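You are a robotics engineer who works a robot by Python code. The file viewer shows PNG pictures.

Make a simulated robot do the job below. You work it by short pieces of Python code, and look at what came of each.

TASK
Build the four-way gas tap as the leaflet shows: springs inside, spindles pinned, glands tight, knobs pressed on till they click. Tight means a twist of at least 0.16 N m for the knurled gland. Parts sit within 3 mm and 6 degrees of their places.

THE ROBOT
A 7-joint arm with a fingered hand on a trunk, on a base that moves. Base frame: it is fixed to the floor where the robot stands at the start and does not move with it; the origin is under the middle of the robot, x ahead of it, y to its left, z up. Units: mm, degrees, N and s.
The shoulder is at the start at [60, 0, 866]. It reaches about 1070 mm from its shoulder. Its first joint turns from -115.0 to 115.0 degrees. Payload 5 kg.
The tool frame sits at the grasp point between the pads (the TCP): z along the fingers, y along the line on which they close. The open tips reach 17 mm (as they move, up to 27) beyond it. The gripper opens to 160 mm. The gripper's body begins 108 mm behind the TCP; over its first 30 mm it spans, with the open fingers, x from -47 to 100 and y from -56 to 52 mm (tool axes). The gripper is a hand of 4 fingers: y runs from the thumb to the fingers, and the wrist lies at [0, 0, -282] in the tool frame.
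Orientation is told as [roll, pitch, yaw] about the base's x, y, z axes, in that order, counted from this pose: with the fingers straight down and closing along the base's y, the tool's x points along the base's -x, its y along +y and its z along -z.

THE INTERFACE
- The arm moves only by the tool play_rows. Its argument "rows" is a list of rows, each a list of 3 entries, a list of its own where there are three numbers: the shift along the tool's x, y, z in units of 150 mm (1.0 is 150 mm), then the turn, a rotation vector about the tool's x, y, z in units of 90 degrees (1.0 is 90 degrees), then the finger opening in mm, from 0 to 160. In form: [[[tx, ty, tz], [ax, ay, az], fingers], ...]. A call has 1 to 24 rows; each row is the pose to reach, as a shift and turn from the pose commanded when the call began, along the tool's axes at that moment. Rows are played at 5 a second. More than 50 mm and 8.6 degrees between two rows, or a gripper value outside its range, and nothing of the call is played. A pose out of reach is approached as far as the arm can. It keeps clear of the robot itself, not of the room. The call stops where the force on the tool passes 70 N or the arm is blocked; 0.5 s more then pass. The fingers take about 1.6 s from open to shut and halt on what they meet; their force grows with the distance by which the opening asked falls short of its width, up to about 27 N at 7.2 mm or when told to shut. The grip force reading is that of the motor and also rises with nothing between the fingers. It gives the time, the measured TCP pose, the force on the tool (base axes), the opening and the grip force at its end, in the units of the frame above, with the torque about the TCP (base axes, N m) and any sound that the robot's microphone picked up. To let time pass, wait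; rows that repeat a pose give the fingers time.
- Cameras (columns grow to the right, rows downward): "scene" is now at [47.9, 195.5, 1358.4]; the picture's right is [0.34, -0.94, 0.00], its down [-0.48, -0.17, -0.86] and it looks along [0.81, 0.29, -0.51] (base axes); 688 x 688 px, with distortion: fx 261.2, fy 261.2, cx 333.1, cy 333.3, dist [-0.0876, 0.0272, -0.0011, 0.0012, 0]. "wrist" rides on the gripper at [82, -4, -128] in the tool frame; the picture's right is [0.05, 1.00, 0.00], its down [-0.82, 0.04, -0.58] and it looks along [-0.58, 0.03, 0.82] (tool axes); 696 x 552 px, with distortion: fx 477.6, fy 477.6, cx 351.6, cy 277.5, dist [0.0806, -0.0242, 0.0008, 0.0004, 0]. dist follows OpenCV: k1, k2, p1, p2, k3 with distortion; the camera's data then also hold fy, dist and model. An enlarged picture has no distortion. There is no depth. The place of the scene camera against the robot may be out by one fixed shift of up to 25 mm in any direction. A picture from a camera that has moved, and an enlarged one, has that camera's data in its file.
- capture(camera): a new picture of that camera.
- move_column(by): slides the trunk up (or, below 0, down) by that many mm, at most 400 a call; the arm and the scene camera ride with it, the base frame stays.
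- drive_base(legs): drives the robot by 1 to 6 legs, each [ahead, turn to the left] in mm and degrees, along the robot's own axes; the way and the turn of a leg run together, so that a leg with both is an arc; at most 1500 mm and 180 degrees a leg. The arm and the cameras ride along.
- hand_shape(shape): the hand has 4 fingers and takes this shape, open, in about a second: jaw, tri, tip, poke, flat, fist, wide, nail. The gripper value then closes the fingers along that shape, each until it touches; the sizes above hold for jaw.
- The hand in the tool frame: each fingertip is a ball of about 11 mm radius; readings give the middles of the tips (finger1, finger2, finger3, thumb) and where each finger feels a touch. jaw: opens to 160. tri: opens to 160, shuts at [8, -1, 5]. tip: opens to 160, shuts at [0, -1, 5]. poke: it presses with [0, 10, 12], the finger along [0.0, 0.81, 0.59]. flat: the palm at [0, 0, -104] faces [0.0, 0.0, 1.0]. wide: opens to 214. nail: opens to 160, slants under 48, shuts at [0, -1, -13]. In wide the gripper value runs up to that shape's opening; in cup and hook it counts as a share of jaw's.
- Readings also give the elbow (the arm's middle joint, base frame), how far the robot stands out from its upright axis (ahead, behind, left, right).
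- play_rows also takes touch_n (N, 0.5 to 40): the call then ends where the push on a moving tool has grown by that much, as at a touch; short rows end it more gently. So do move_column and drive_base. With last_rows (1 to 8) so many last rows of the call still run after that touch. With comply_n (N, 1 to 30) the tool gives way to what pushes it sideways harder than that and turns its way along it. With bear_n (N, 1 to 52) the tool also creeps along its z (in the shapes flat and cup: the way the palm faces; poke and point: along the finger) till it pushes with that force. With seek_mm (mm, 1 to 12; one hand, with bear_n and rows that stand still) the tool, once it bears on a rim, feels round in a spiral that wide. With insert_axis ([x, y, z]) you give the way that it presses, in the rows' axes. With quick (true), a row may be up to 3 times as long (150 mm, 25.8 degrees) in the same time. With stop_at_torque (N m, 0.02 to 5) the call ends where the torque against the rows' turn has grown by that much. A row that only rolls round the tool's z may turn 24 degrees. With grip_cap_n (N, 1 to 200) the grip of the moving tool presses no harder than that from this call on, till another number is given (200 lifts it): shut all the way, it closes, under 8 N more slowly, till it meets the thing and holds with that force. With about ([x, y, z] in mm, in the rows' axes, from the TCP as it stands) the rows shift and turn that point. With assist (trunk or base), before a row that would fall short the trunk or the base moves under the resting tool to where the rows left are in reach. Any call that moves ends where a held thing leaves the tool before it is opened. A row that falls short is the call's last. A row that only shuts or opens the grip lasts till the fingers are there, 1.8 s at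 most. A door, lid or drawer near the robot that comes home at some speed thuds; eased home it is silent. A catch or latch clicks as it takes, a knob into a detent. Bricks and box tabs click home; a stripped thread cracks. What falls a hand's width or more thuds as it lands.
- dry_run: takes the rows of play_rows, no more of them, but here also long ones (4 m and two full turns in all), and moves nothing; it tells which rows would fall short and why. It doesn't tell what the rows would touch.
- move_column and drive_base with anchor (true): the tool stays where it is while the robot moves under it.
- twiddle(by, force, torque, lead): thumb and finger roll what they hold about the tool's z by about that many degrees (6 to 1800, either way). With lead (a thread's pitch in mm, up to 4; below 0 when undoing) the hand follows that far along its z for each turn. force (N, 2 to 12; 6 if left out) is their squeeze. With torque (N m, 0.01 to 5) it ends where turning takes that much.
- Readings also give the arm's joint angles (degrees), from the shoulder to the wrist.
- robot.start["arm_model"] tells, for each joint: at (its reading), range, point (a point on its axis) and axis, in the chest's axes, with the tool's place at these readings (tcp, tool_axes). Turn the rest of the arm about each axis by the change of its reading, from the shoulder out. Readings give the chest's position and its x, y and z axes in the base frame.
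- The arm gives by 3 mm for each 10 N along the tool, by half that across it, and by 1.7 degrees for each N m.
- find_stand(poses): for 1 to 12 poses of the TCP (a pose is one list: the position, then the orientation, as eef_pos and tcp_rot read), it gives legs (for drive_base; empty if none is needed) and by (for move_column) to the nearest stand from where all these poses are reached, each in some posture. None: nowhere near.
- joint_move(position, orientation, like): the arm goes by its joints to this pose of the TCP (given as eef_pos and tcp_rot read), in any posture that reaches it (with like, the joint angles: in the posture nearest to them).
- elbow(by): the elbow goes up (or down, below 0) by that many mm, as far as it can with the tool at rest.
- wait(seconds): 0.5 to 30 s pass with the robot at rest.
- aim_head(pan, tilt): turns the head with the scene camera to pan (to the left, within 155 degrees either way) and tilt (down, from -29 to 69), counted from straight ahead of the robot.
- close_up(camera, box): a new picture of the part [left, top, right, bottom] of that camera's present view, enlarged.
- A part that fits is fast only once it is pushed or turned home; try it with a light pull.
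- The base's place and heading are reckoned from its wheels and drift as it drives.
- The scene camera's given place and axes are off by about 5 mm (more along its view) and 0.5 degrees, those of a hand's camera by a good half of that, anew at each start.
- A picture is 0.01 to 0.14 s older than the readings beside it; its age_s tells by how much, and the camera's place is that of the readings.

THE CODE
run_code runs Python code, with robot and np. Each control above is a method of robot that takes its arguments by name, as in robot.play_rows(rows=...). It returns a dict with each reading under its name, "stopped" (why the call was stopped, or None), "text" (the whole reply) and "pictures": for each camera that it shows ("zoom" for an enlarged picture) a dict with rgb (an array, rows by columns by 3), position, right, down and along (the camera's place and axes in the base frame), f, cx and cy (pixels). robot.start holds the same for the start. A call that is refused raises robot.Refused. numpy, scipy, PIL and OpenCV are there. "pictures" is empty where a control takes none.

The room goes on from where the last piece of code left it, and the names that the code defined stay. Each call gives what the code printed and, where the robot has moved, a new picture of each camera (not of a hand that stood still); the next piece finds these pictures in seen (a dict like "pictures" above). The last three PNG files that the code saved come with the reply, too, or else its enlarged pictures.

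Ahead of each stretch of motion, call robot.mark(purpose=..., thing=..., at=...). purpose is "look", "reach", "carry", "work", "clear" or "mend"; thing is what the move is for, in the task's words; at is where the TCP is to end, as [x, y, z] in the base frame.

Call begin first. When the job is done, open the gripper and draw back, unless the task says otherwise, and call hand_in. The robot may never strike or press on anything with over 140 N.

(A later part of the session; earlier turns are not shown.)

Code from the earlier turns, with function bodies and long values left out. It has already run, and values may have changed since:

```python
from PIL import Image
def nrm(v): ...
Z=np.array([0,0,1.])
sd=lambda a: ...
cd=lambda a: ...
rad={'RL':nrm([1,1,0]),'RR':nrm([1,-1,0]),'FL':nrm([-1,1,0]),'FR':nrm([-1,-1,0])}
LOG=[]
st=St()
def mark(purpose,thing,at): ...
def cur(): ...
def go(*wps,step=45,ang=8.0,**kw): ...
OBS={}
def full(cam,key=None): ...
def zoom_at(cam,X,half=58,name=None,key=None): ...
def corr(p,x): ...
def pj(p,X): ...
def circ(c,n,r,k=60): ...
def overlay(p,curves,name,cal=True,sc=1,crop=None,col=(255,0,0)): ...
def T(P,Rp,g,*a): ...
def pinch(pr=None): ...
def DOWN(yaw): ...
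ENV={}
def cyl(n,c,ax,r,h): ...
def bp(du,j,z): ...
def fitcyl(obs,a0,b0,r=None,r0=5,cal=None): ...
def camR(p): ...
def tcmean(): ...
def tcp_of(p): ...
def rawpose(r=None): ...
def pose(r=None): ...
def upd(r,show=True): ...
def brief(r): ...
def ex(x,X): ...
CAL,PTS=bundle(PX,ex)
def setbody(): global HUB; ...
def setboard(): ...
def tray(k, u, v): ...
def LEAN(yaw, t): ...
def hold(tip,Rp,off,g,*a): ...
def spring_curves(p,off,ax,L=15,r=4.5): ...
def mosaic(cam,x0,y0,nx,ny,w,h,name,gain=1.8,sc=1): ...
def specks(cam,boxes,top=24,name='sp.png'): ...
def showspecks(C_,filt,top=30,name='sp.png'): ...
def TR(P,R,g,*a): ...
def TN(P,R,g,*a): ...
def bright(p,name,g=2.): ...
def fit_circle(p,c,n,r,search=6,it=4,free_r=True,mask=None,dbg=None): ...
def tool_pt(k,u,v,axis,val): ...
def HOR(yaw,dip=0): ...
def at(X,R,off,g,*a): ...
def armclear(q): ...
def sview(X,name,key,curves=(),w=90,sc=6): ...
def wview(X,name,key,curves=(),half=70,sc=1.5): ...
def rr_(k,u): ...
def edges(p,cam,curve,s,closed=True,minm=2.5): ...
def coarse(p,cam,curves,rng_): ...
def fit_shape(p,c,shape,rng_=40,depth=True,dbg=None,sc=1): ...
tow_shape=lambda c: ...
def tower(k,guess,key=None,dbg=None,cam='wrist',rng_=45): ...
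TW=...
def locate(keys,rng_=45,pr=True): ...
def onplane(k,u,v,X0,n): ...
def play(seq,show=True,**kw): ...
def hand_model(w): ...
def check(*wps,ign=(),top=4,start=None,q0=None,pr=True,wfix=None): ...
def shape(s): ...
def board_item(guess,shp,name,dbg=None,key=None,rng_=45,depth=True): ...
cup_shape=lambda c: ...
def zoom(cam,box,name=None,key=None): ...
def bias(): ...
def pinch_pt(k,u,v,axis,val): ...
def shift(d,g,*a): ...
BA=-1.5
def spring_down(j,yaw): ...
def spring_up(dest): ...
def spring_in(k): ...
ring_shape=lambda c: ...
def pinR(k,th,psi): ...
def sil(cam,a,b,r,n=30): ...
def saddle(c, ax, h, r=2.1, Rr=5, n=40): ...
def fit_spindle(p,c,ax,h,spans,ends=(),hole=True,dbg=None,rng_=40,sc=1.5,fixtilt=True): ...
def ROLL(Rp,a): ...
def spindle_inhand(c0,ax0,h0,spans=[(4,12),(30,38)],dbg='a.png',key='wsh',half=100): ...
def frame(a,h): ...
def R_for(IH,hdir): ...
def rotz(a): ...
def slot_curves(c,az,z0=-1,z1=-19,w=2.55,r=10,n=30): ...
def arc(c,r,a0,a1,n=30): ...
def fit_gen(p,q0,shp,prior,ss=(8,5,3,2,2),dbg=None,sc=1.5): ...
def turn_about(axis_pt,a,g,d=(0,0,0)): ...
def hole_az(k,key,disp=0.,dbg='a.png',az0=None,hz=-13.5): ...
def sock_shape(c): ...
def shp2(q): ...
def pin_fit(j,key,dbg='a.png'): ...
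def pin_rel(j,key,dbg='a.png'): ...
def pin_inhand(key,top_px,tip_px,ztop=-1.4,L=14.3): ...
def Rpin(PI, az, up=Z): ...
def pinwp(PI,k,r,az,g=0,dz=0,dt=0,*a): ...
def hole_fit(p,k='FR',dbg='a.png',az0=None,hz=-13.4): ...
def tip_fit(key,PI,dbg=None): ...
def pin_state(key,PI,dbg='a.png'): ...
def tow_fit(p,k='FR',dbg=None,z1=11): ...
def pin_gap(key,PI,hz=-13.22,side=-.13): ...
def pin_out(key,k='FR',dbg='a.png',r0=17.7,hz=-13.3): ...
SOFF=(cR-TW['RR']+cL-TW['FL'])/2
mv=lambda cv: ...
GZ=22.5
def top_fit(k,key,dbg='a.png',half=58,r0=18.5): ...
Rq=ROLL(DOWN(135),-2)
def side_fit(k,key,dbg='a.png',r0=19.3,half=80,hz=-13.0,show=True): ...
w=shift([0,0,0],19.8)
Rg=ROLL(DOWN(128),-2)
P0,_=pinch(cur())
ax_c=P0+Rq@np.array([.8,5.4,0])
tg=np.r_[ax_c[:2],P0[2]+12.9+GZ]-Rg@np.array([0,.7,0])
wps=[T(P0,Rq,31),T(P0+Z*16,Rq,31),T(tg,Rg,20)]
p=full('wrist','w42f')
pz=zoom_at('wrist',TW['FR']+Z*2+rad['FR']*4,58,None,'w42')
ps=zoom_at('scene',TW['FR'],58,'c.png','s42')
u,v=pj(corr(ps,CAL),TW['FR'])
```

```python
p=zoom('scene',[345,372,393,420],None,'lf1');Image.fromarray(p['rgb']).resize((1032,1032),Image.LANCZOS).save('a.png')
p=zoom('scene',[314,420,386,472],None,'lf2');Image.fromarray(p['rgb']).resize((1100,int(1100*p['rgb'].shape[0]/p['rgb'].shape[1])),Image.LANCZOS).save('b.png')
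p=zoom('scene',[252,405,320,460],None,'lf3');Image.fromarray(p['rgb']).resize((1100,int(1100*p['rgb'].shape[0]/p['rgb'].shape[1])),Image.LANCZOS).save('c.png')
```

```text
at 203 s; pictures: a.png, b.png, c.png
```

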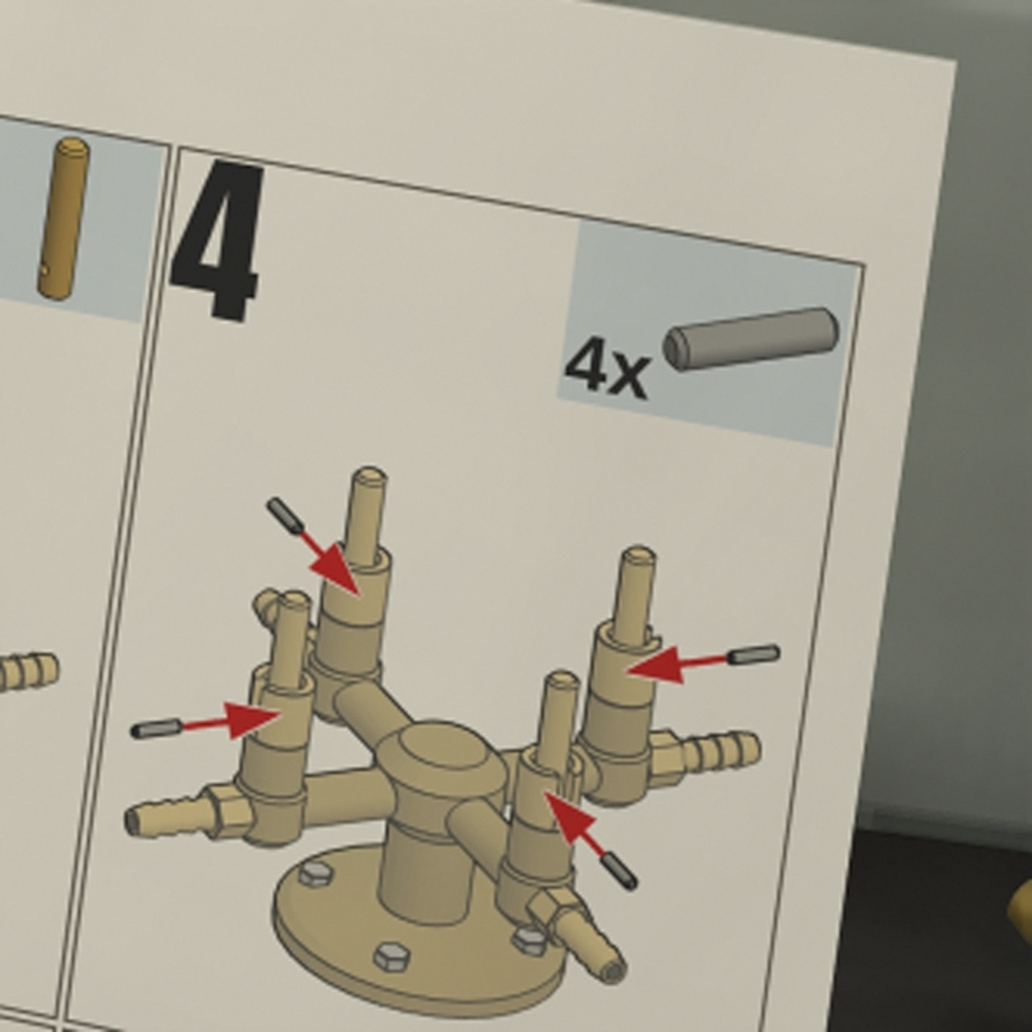

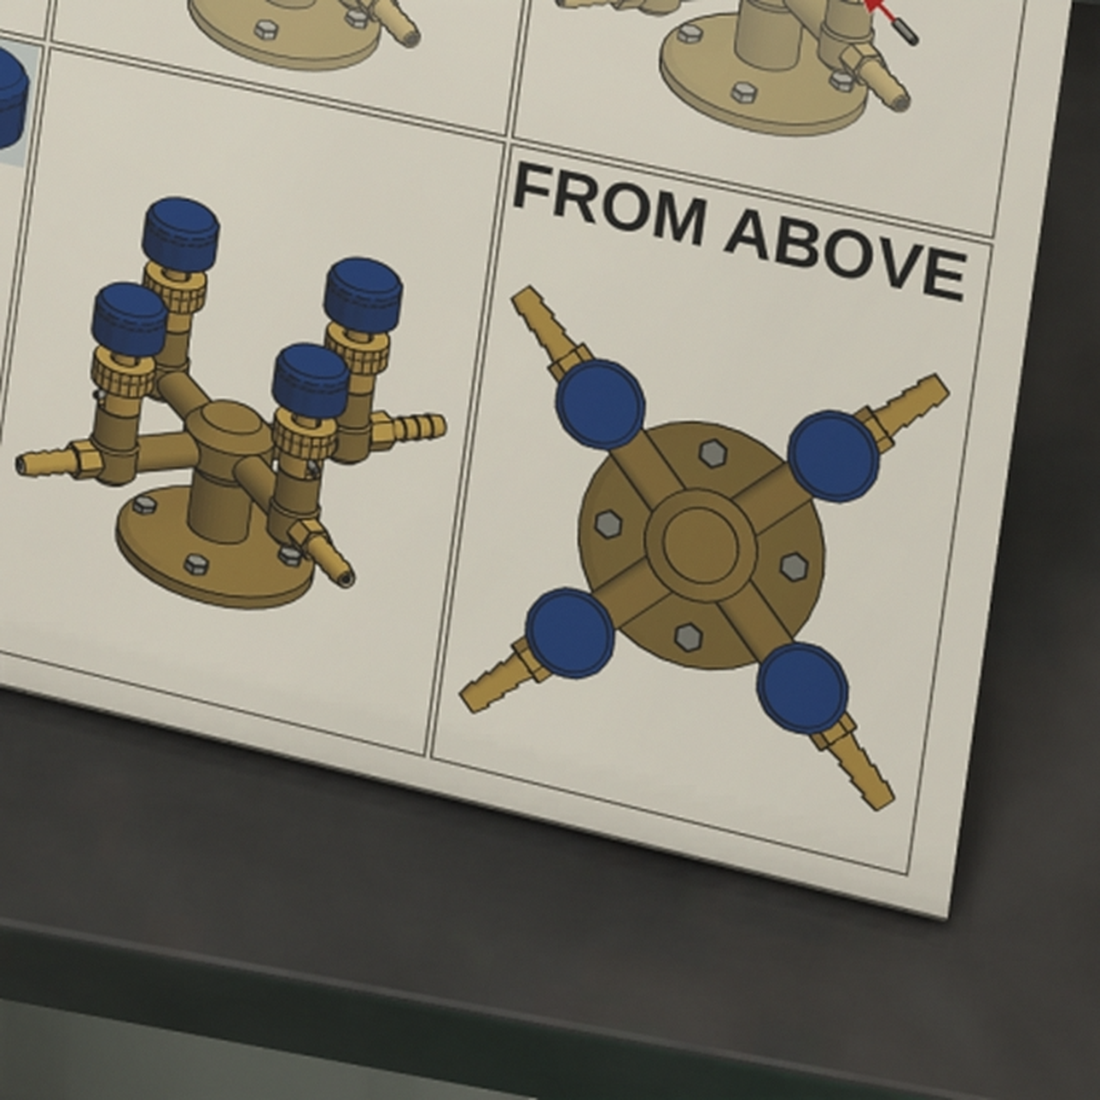

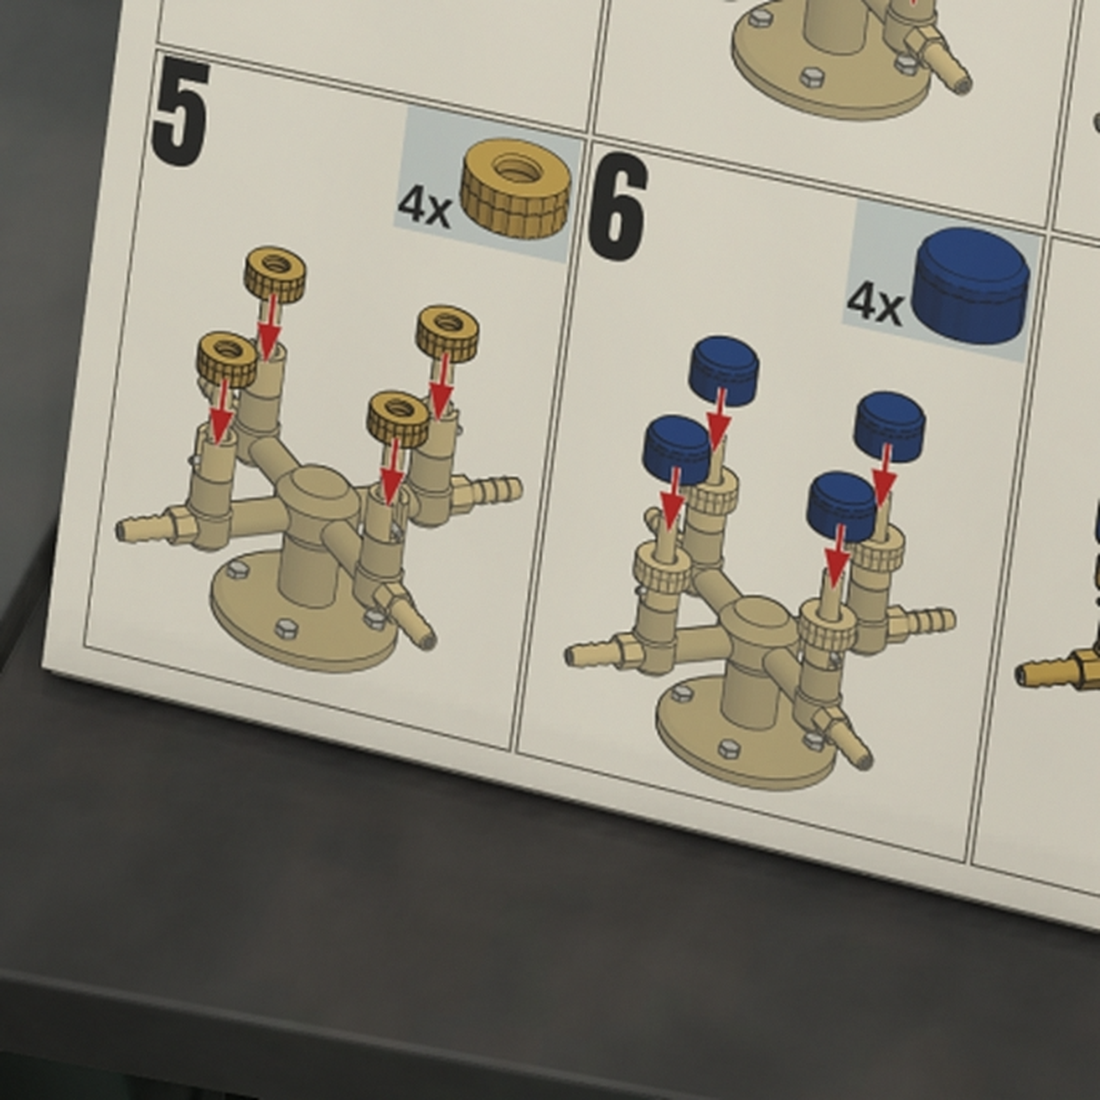

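```python
dc=Rg@np.array([0,-.8,0])
w=shift(dc,0)
r=play([w,w,w],grip_cap_n=5)
mark('carry','spindle with its pin',cur()[0]+Z*34)
r=go(shift(Z*6,0,1.5),shift(Z*34,0,5),touch_n=3)
pz=zoom_at('wrist',pinch()[0]-Z*25,90,None,'w43');bright(pz,'a.png',1.5)
```

```text
t=204.9 pinch=[987.78 366.18 905.99] z=[ 0.03  0.02 -1.  ] x=[-0.62  0.79 -0.  ] err=[1.16 1.16 0.04] F=[-0.29  0.41 -1.2 ] w=6.5 gf=4.6
   | mean force: [0.07, 0.24, -0.41]
   | touch: [-, [0.2, 5.7, 6.2], -, [1.0, -5.5, 3.8]]
t=207.3 pinch=[987.71 366.29 939.72] z=[ 0.03  0.02 -1.  ] x=[-0.61  0.79 -0.  ] err=[ 1.09  1.26 -0.22] F=[-0.25 -0.45  0.1 ] w=6.6 gf=5.3
   | touch: [-, [-0.2, 5.6, 5.8], -, [1.3, -5.0, 4.1]]
at 207 s; pictures: scene, wrist, a.png
```

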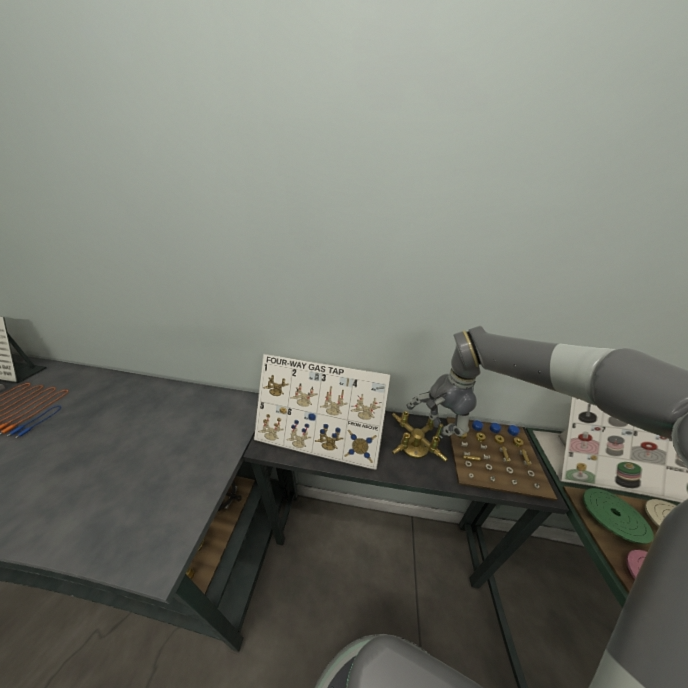

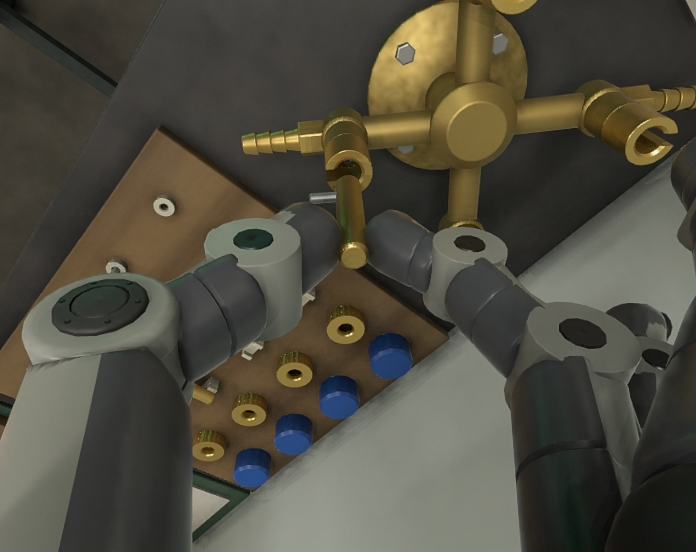

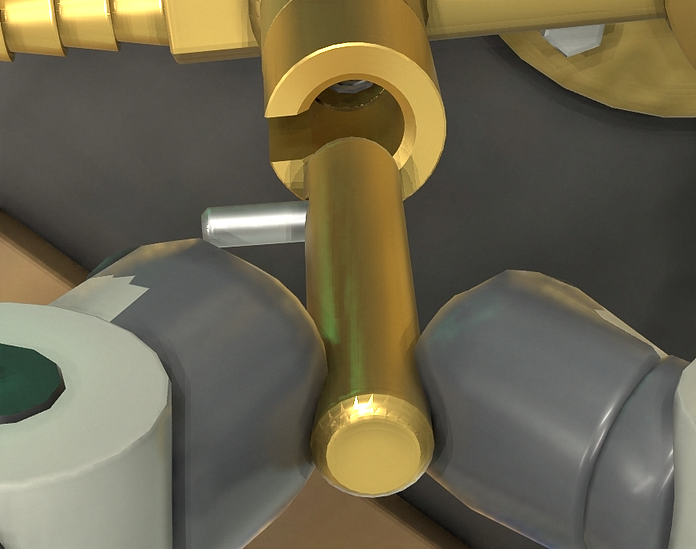

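```python
def hang_fit(key,az0,dbg='a.png',r0=15.5,ztop=-7.3,new=True):
    if new:
        P,Rp=pinch();p=zoom_at('wrist',P+Rp@np.array([0,-3,20.]),85,None,key)
    p=OBS[key];cam=corr(p,CAL);P,Rp=pinch(p['tcp'])
    def geo(q):   # x0,y0 at the pinch, tilt x,y, ztop, pin az (about the pinch z), pin r
        ax=nrm(np.r_[q[2:4]/57.3,1]);top=np.r_[q[:2],0]+ax*q[4];h=np.array([cd(q[5]),sd(q[5]),0]);h=nrm(h-ax*(h@ax));return top,ax,h
    def shp(q,pin=True):
        top,ax,h=geo(q);tw=P+Rp@top;aw=Rp@ax;hw=Rp@h;x=nrm(Rp[:,0]-aw*(Rp[:,0]@aw));y=np.cross(aw,x);a=np.linspace(-75,75,30);A=np.outer(cd(a),x)+np.outer(sd(a),y)
        cv=sil(cam,tw+aw*24,tw+aw*39,5)+[tw+aw*51.1+5*A,circ(tw,aw,3.7,40),tw+aw*1.2-5*A]
        if pin:
            c=tw+aw*43;en=c+hw*q[6];n=nrm(np.cross(hw,en-cam['position']));cv+=sil(cam,c+hw*6.5,c+hw*(r0-2),2,16)+[np.linspace(en+n*.9,en-n*.9,14)]
        return cv
    q=np.array([0,.7,0,0,ztop,az0,r0]);d,_=coarse(p,cam,shp(q,False)[:3],25);zc=(P+Rp@[0,0,40]-cam['position'])@cam['along'];dv=Rp.T@(d[0]*cam['right']+d[1]*cam['down'])*zc/cam['f'];q[2]+=dv[0]/.8/40*57.3*1.2;q[3]+=dv[1]/40*57.3
    q,e=fit_gen(p,q,lambda q:shp(q,False),[1,.05,.02,.02,.5,1,1],ss=(12,8,5,3,2))
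    q,e=fit_gen(p,q,shp,[1,.05,.02,.02,.5,.02,.02],ss=(10,6,3,2),dbg=dbg)
    top,ax,h=geo(q);print('q',q,round(e,2),'foot',top+ax*52);return top+ax*52,ax,h
HG=hang_fit('w44',-97)
def Rhang(HG,k): return frame(-Z,rad[k])@frame(HG[1],HG[2]).T
Rd=Rhang(HG,'RL');print(np.degrees(np.arctan2(Rd[1,0],Rd[0,0])),Rd[:,2])
ENV.pop('SFR',None);ENV.pop('pinFR',None);st.idle=100
P,Rp=pinch(cur())
wps=[T([1000,378,P[2]+8],DOWN(70),0),T([1022,402,P[2]+10],DOWN(5),0),T([1050,430,P[2]+8],DOWN(-38),0),hold(TW['RL']+Z*9,Rd,HG[0],0)]
q=check(*wps,wfix=6.5);check(hold(TW['RL']-Z*23,Rd,HG[0],0),start=wps[-1][:2],q0=q,wfix=6.5,top=6)
```

```text
q [  0.85   0.9    0.31  -1.1  -10.   -96.16  15.18] 0.24 foot [ 1.07  0.09 42.  ]
-51.164505029476494 [-0.02 -0.01 -1.  ]
clear [(13.1, 'wall', 'cam', 61), (24.2, 'leaflet', 'palm', 61), (36.4, 'towRL', 'fingernail', 61), (41.3, 'towFR', 'fingernail', 0)] of 61 | arm (47.7, 'wall') q [ -0.  43.  24.  71. -42.  85. 130.] margin 42 ikerr 0.0
clear [(4.8, 'towRL', 'fingernail', 3), (13.1, 'wall', 'cam', 0), (18.4, 'towFR', 'f1in', 3), (19.3, 'leaflet', 'box', 3), (26.5, 'towFL', 'f3in', 3), (41.3, 'towbRL', 'fingernail', 3)] of 3 | arm (41.2, 'wall') q [ -1.  45.  23.  71. -42.  82. 134.] margin 38 ikerr 0.0
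at 207 s; pictures: a.png
```

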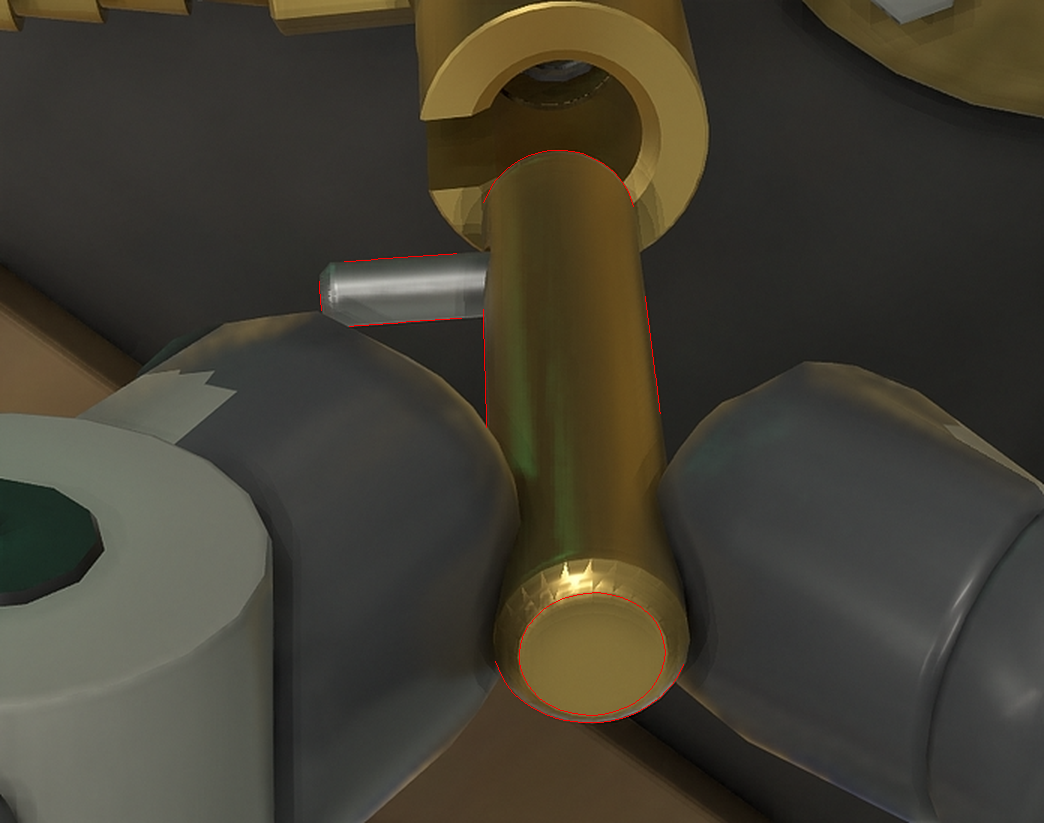

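```python
def hang_fix(HG,key,zf):
    o,_=tray(key,300,300);k=(zf-o[2])/(HG[0][2]-o[2]);return (o+(HG[0]-o)*k,HG[1],HG[2])
HG=hang_fix(HG,'w44',44.9);print(HG)
def tow_top(k,key=None,dbg=None,half=58,occl=40):
    p=zoom_at('wrist',TW[k]+Z*2,half,None,key);cam=corr(p,CAL)
    vd=nrm(TW[k]-cam['position']);az=np.degrees(np.arctan2(-vd[1],-vd[0]));a0=np.degrees(np.arctan2(rad[k][1],rad[k][0]))
    ok=lambda a: abs((a-a0+180)%360-180)>22
    A=[a for a in np.arange(az-180+occl,az+181-occl,3) if ok(a)];runs=np.split(np.array(A),np.where(np.diff(A)>4)[0]+1)
    ts=lambda c:[arc(c-[0,0,.2],10,r_[0],r_[-1],len(r_)) for r_ in runs if len(r_)>3]+[arc(c,6.7,az-55,az+55),arc(c-Z*20,10,az-55,az+55)]+sil(cam,c-Z*3,c-Z*18,10)
    c,u,e,s=fit_shape(p,TW[k],ts,60,dbg=dbg,sc=1.5);return c,e
c,e_=tow_top('FR');P,Rp=pinch();print('FR - foot',c-(P+Rp@HG[0]),e_,'in hand axes',Rp.T@(c-(P+Rp@HG[0])))
P,Rp=pinch(cur());b=bias()
wps=[T([1000,378,P[2]+8],DOWN(70),0),T([1022,402,P[2]+10],DOWN(5),0),T([1050,430,P[2]+8],DOWN(-38),0),hold(TW['RL']+Z*10,Rd,HG[0],0)]
mark('carry','spindle with its pin',hold(TW['RL']-Z*22.5,Rd,HG[0],0)[0])
go(*wps)
HG2=hang_fix(hang_fit('w45',-96,dbg='b.png'),'w45',44.9)
c,e_=tow_top('RL','w46','a.png');P,Rp=pinch();dd=c-(P+Rp@HG2[0]);print('RL - foot',dd,e_,c-TW['RL'],'axis',Rp@HG2[1],'pin az',np.degrees(np.arctan2(*(Rp@HG2[2])[1::-1])))
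```

```text
(array([-0.25,  0.19, 44.9 ]), array([ 0.01, -0.02,  1.  ]), array([-0.11, -0.99, -0.02]))
FR - foot [  0.66   1.   -11.56] 0.516619004696583 in hand axes [ 0.38  0.69 11.59]
t=213.2 pinch=[1078.86  454.44  937.95] z=[-0.01 -0.   -1.  ] x=[ 0.62 -0.78 -0.  ] err=[ 1.71 -0.17 -1.54] F=[-0.76 -0.07  0.4 ] w=6.6 gf=4.8
   | touch: [-, [0.2, 5.3, 5.8], -, [0.7, -5.4, 3.7]]
q [  0.77   0.87   0.1   -1.08  -9.42 -96.18  15.23] 0.25 foot [ 0.84  0.07 42.58]
RL - foot [ -0.99   0.08 -10.81] 0.4725146373351121 [ 1.05  0.09 -2.35] axis [ 0.    0.01 -1.  ] pin az 44.781291234145925
at 213 s; pictures: scene, wrist, b.png, a.png
```

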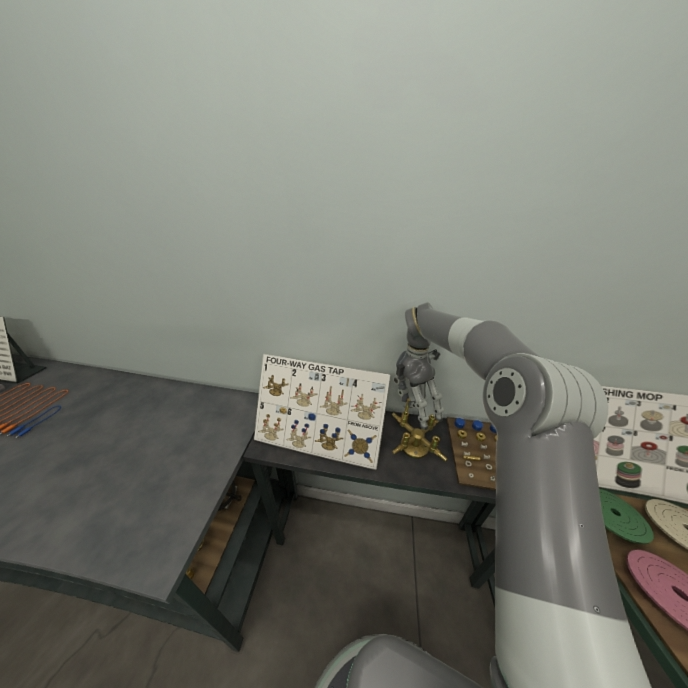

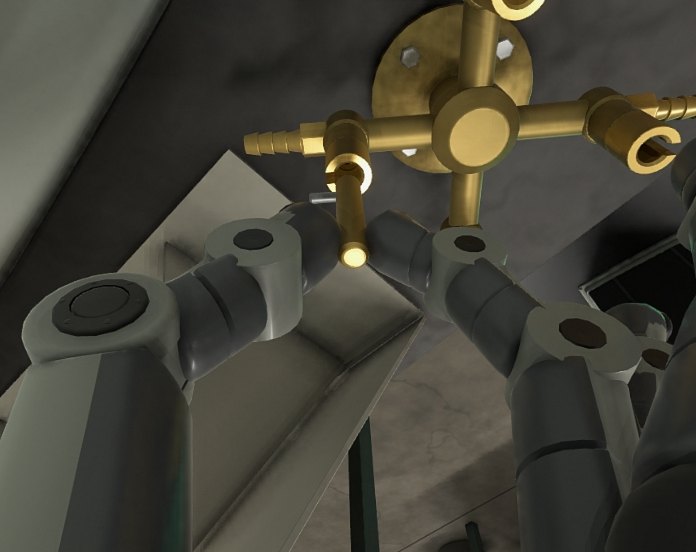

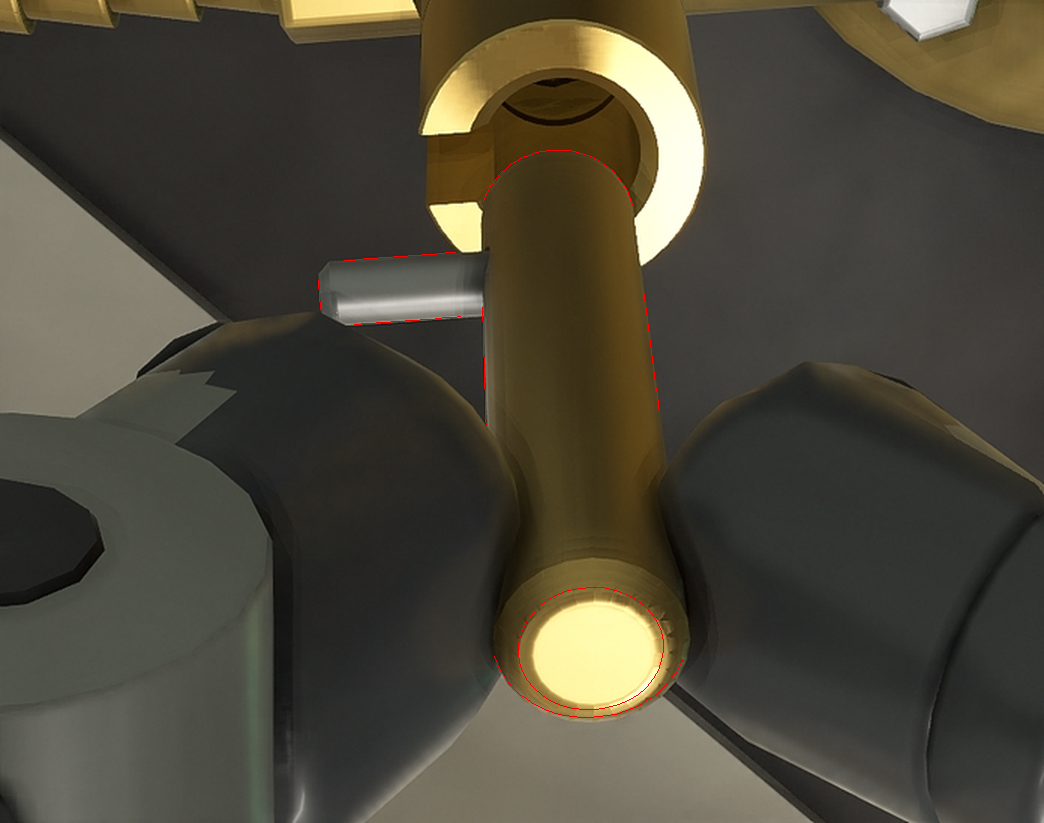

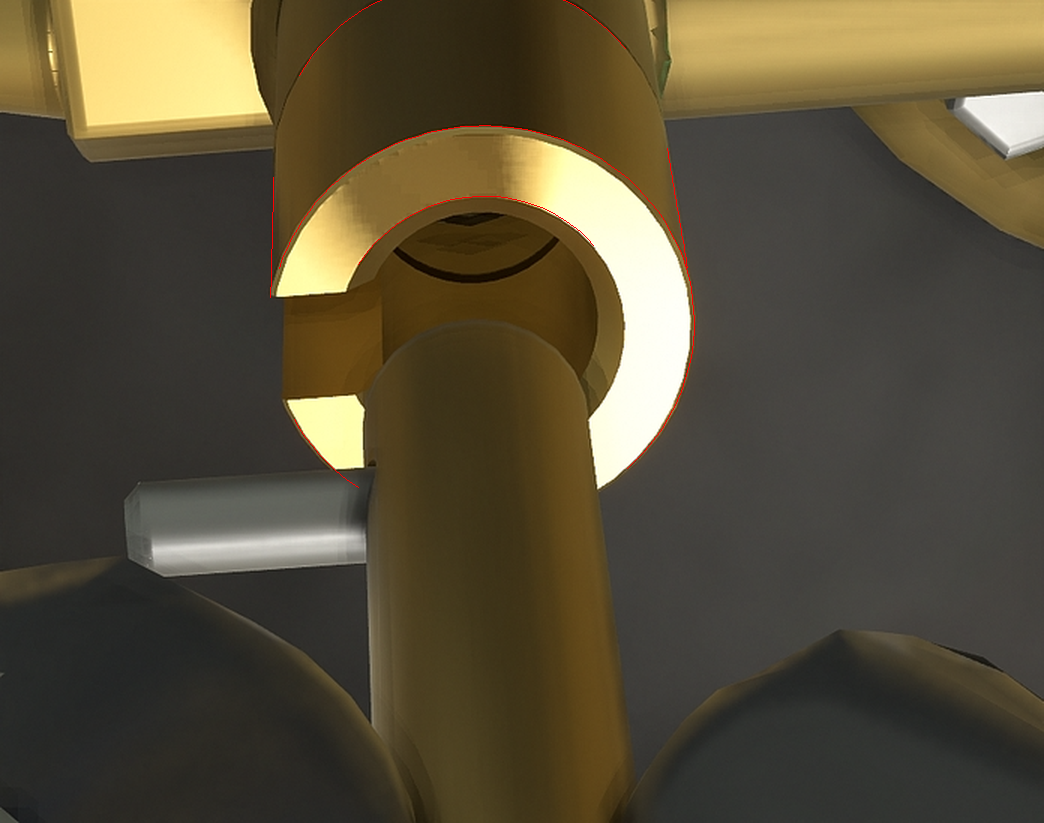

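```python
dxy=np.r_[dd[:2],0];z0=cur()[0][2]
r=go(shift(dxy+Z*(dd[2]+4),0,4),shift(dxy+Z*(dd[2]-18),0,4),shift(dxy+Z*(dd[2]-25),0,1.5),touch_n=2.5)
print('went down',z0-cur()[0][2],'foot',-(z0-cur()[0][2])-dd[2])
c,e_=tow_top('RL','w47','a.png',half=85,occl=75);P,Rp=pinch();print('foot - top',(P+Rp@HG2[0])-c);bright(OBS['w47'],'b.png',1.4)
```

```text
t=216.0 pinch=[1077.83  454.81  905.19] z=[-0.01 -0.   -1.  ] x=[ 0.63 -0.78 -0.01] err=[1.65 0.13 1.52] F=[-0.1   0.03  0.8 ] w=6.6 gf=4.9
   | touch: [-, [0.2, 5.3, 5.9], -, [0.8, -5.7, 4.0]]
went down 35.814458415816716 foot -25.0
foot - top [  0.37  -0.19 -23.9 ]
at 216 s; pictures: scene, wrist, a.png, b.png
```

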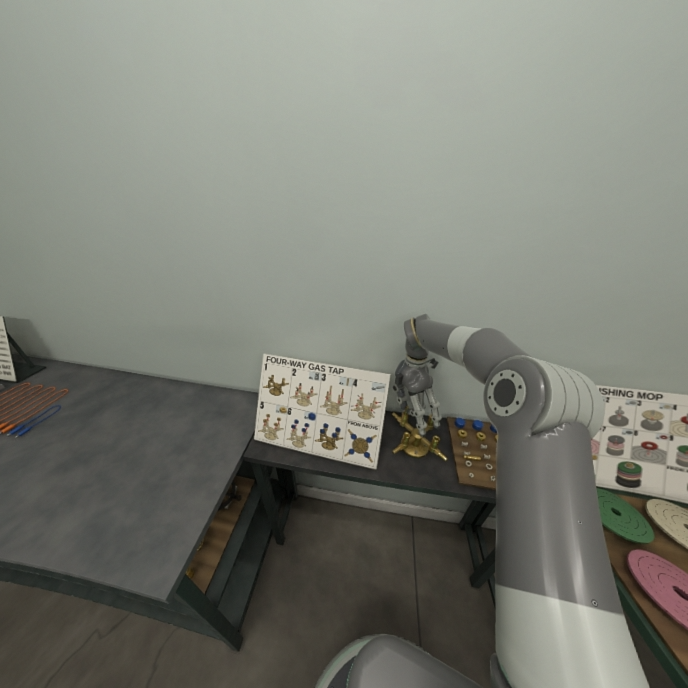

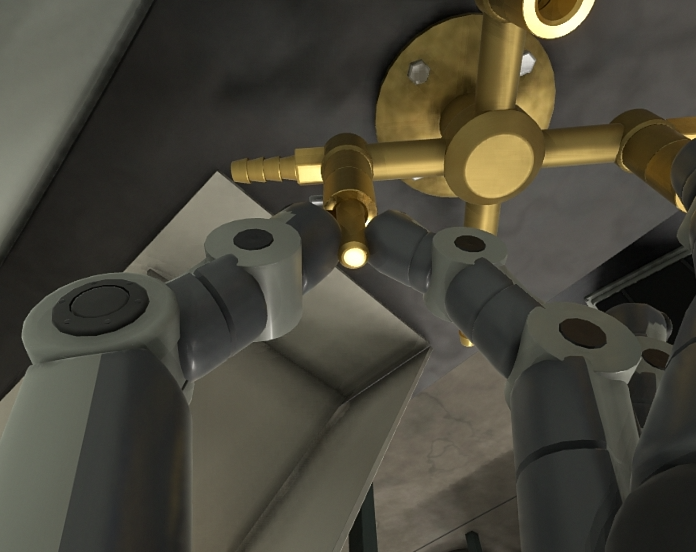

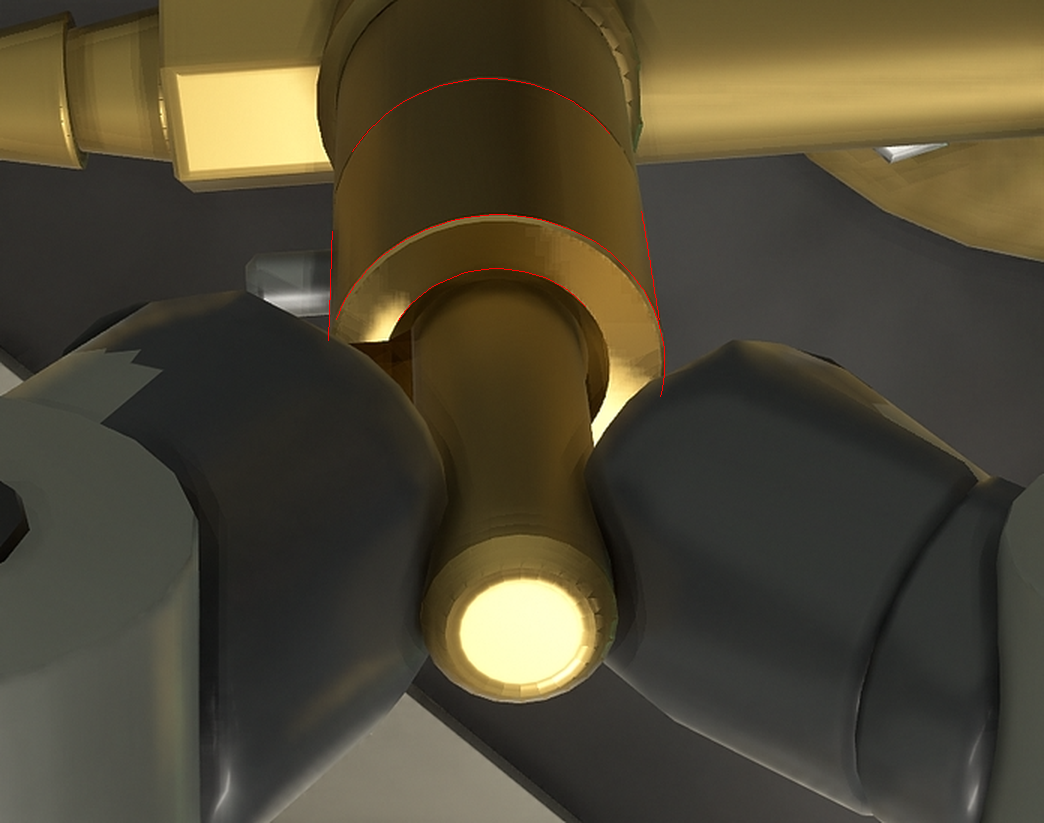

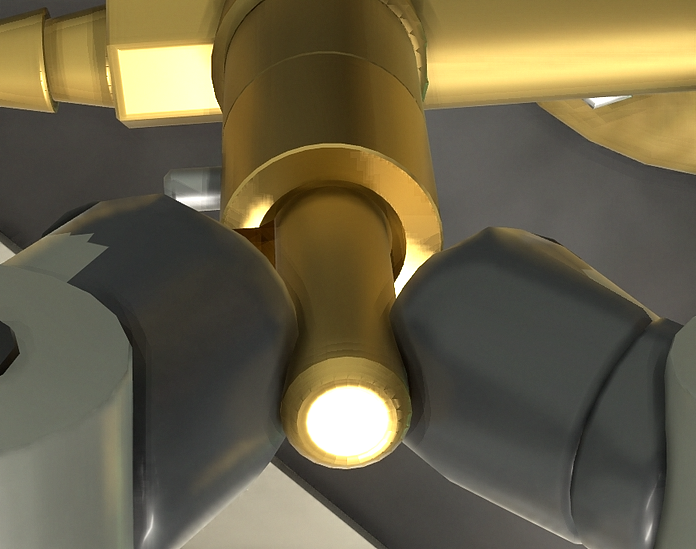

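```python
P,Rp=pinch(cur())
mark('clear','spindle',P+Z*32)
go(T(P,Rp,19),T(P+Z*32,Rp,19))
cyl('SRL',TW['RL'],Z,5,29.5);st.idle=125
c_,q_,x_=top_fit('RL','w48',r0=15.2)
def spin_hover(j,yaw): return T(bp(57,j,0)*[1,1,0]+[0,0,803.6+27],ROLL(DOWN(yaw),-1.5),17)
wps=[T([1045,370,945],DOWN(-35),17),T([1035,230,900],DOWN(-12),17),spin_hover(2,-1.5)]
check(*wps)
```

```text
t=217.8 pinch=[1078.13  453.11  936.42] z=[-0.02 -0.   -1.  ] x=[ 0.63 -0.78 -0.01] err=[ 1.99 -1.57  0.75] F=[ 0.   -0.32  0.  ] w=17.2 gf=0.0
tower [ 0.83 -0.94 -0.91] 0.48 spindle top [-0.31  0.94 29.06] 0.82 pin r, az, z [ 14.49  -1.55 -11.99] 0.25
clear [(9.9, 'SRL', 'thumbnail', 2), (14.4, 'wall', 'cam', 0), (15.4, 'spn2', 'fingernail', 45), (16.5, 'mop', 'f3', 46)] of 46 | arm (44.4, 'wall') q [ 29.  50.  27.  75. -46.  71.  66.] margin 42 ikerr 0.0
at 218 s; pictures: scene, wrist, a.png
```

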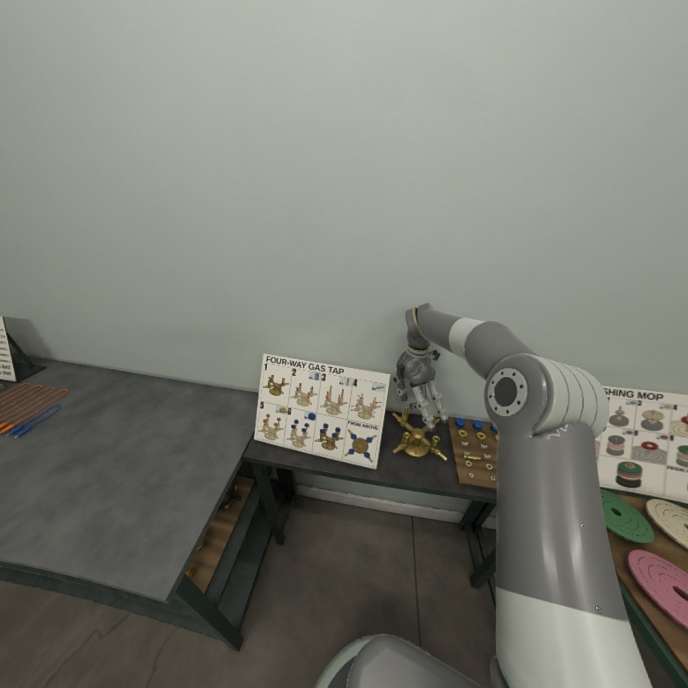

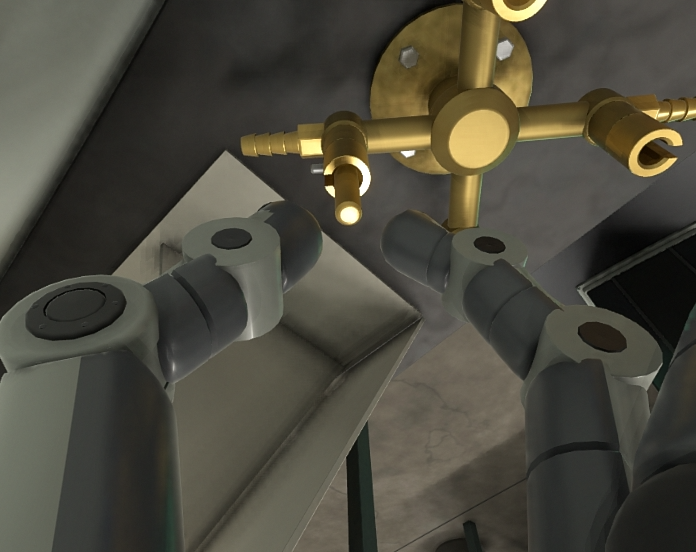

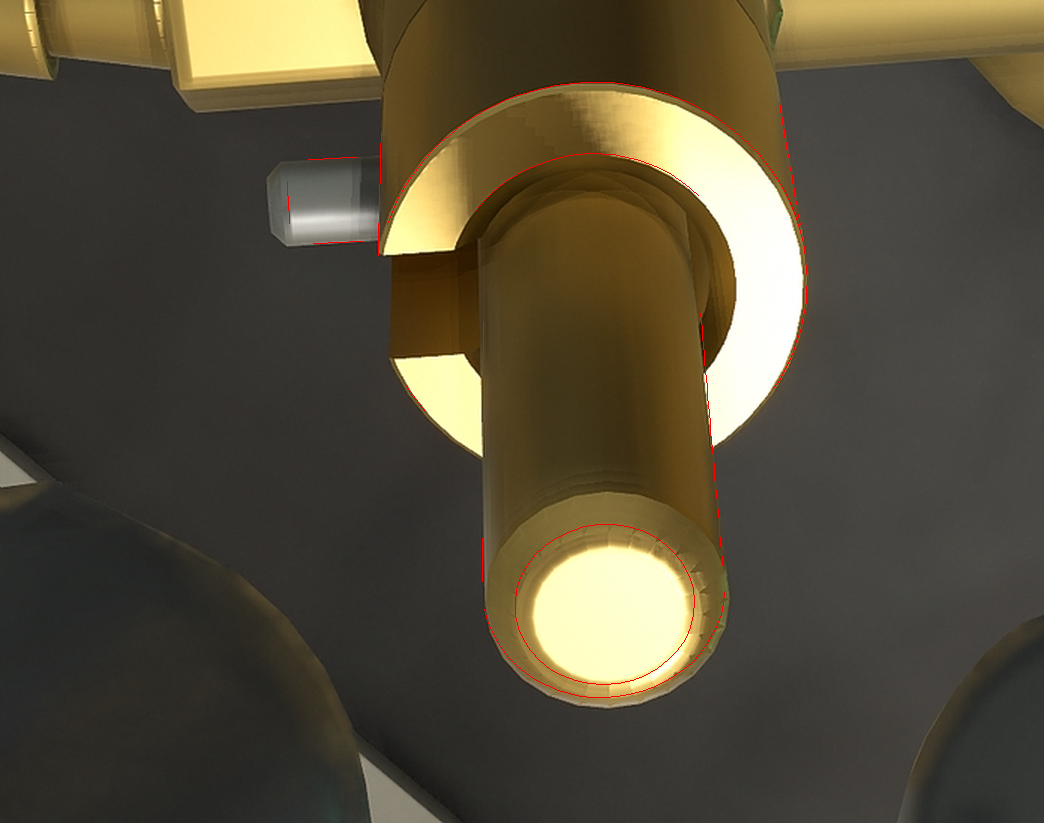

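```python
cyl('pinRL',TW['RL']-[0,0,13.3],rad['RL'],2,15.5)
mark('reach','spindle',spin_hover(2,-1.5)[0]-Z*27)
go(*wps)
def spin_meas(j,key,spans=[(4,10),(14,30)],dbg='a.png'):
    Rb=rotz(BA);c0=bp(33.5,j,0);c0[2]=803.6
    p=zoom_at('wrist',c0+Rb[:,0]*15,100,None,key)
    c,ax,h,dq,e=fit_spindle(p,c0,Rb[:,0],Z,spans,dbg=dbg);print('hole at',c,'d',c-c0,'axis yaw',np.degrees(np.arctan2(ax[1],ax[0])),'hole dir',h,dq,round(e,2));return c,ax,h
cB,axB,hB=spin_meas(2,'w49',spans=[(6,14),(16,30)])
```

```text
t=220.2 pinch=[1036.64  122.82  830.53] z=[-0.   -0.02 -1.  ] x=[ 1.   -0.03 -0.  ] err=[-0.07  0.04 -0.07] F=[-0.01  0.95 -1.1 ] w=15.7 gf=0.0
hole at [1012.73  123.5   803.56] d [-0.52  0.14 -0.04] axis yaw -1.5833128590384995 hole dir [0. 0. 1.] [-0.08 -0.08 -0.02] 0.25
at 220 s; pictures: scene, wrist, a.png
```

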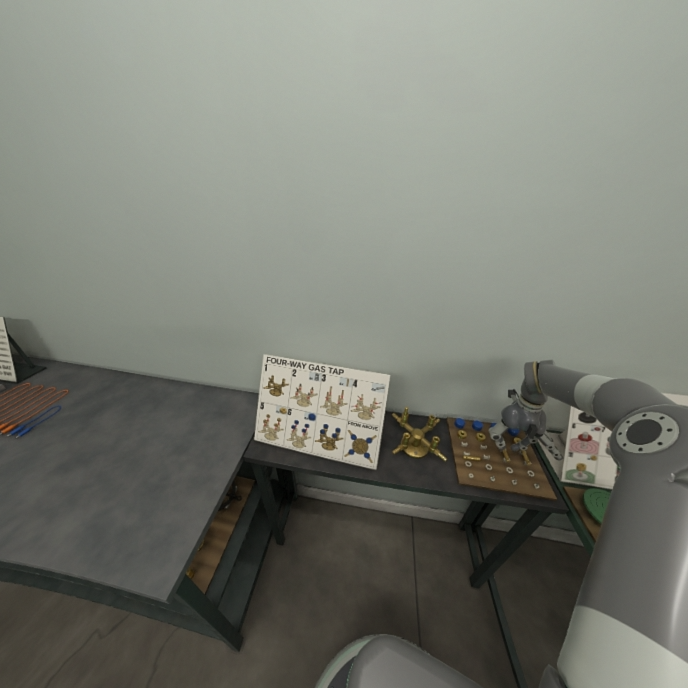

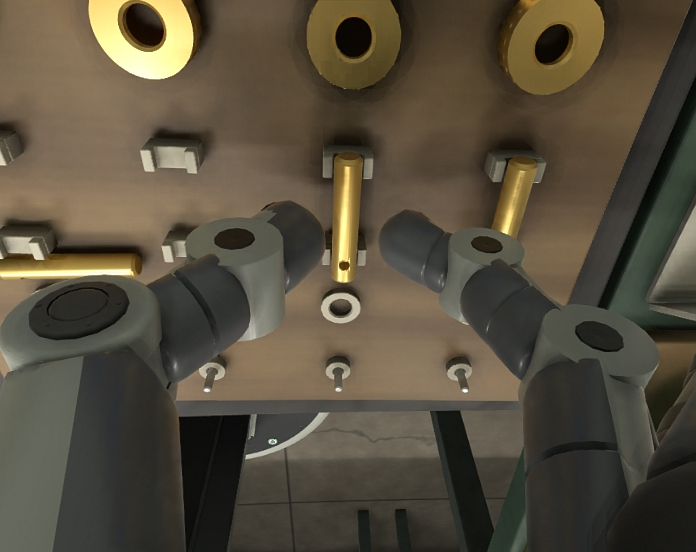

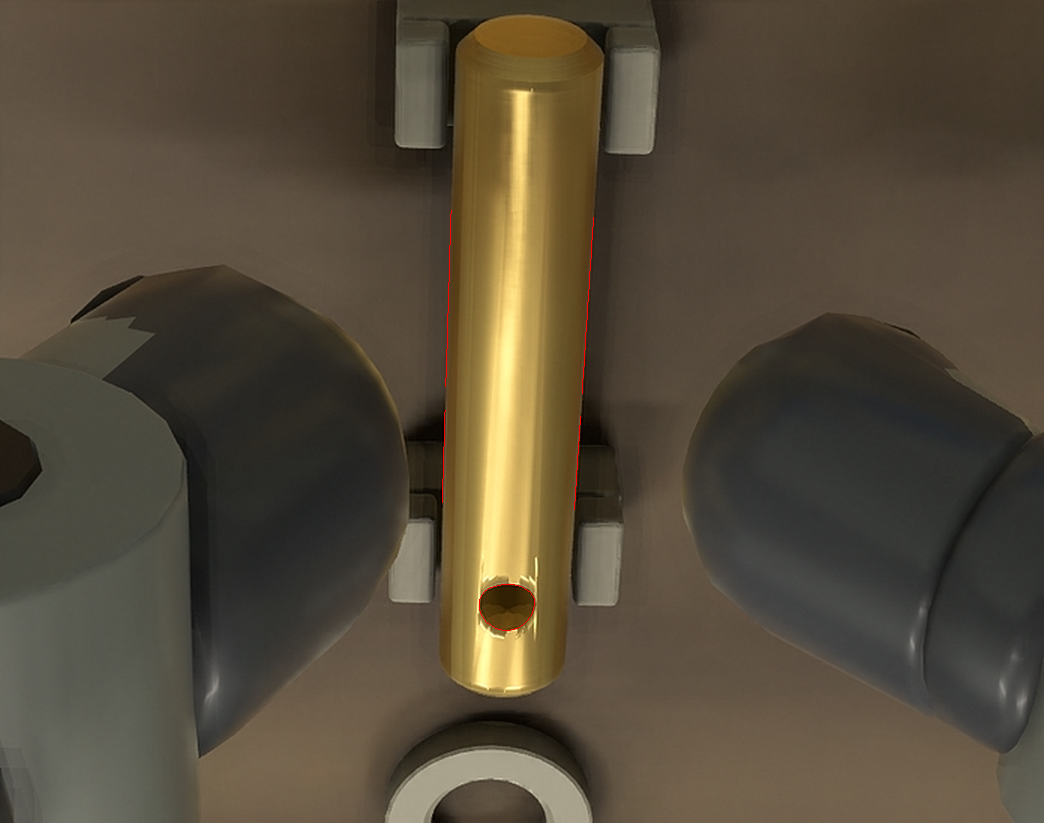

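```python
def spin_down(c,ax,Rg,g=17):
    tg=c+ax*23-bias()-Rg[:,1]*.7;tg[2]-=.3
    check(T(tg+Z*8,Rg,g),T(tg+Z*1,Rg,g),top=6)
    mark('reach','spindle',tg)
    return go(T(tg+Z*8,Rg,g),T(tg,Rg,g,1.5),touch_n=1.5)
Rg=ROLL(DOWN(-1.6),-1.5)
r=spin_down(cB,axB,Rg)
cB2,axB2,hB2=spin_meas(2,'w50',spans=[(2,8),(33,40)]);P,Rp=pinch();print('axis point in pinch frame',Rp.T@(cB2+axB2*23-P))
```

```text
clear [(-0.6, 'board', 'thumbnail', 3), (3.5, 'spn2', 'fingertip', 3), (4.2, 'crB2', 'fingertip', 3), (7.4, 'table', 'thumbnail', 3), (10.5, 'crA2', 'fingertip', 3), (12.2, 'crB3', 'finger', 3)] of 3 | arm (89.2, 'wall') q [ 29.  53.  27.  74. -47.  68.  67.] margin 70 ikerr 0.0
t=222.9 pinch=[1036.32  123.48  804.8 ] z=[-0.   -0.02 -1.  ] x=[ 1.   -0.03 -0.  ] err=[ 0.52 -0.05  1.49] F=[-0.38  0.44  0.5 ] w=15.7 gf=0.1
   | touch: [-, -, -, [1.2, -23.3, 18.5]]
   | stopped in row 7: the force on the tool changed by as much as was asked; the commanded pose now lies on the row's line, as far along as the tool got
hole at [1013.59  123.86  803.51] d [ 0.35  0.49 -0.09] axis yaw -1.4815317529928242 hole dir [0.   0.01 1.  ] [-0.35  0.02  0.  ] 0.24
axis point in pinch frame [0.27 0.17 1.3 ]
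at 223 s; pictures: scene, wrist, a.png
```

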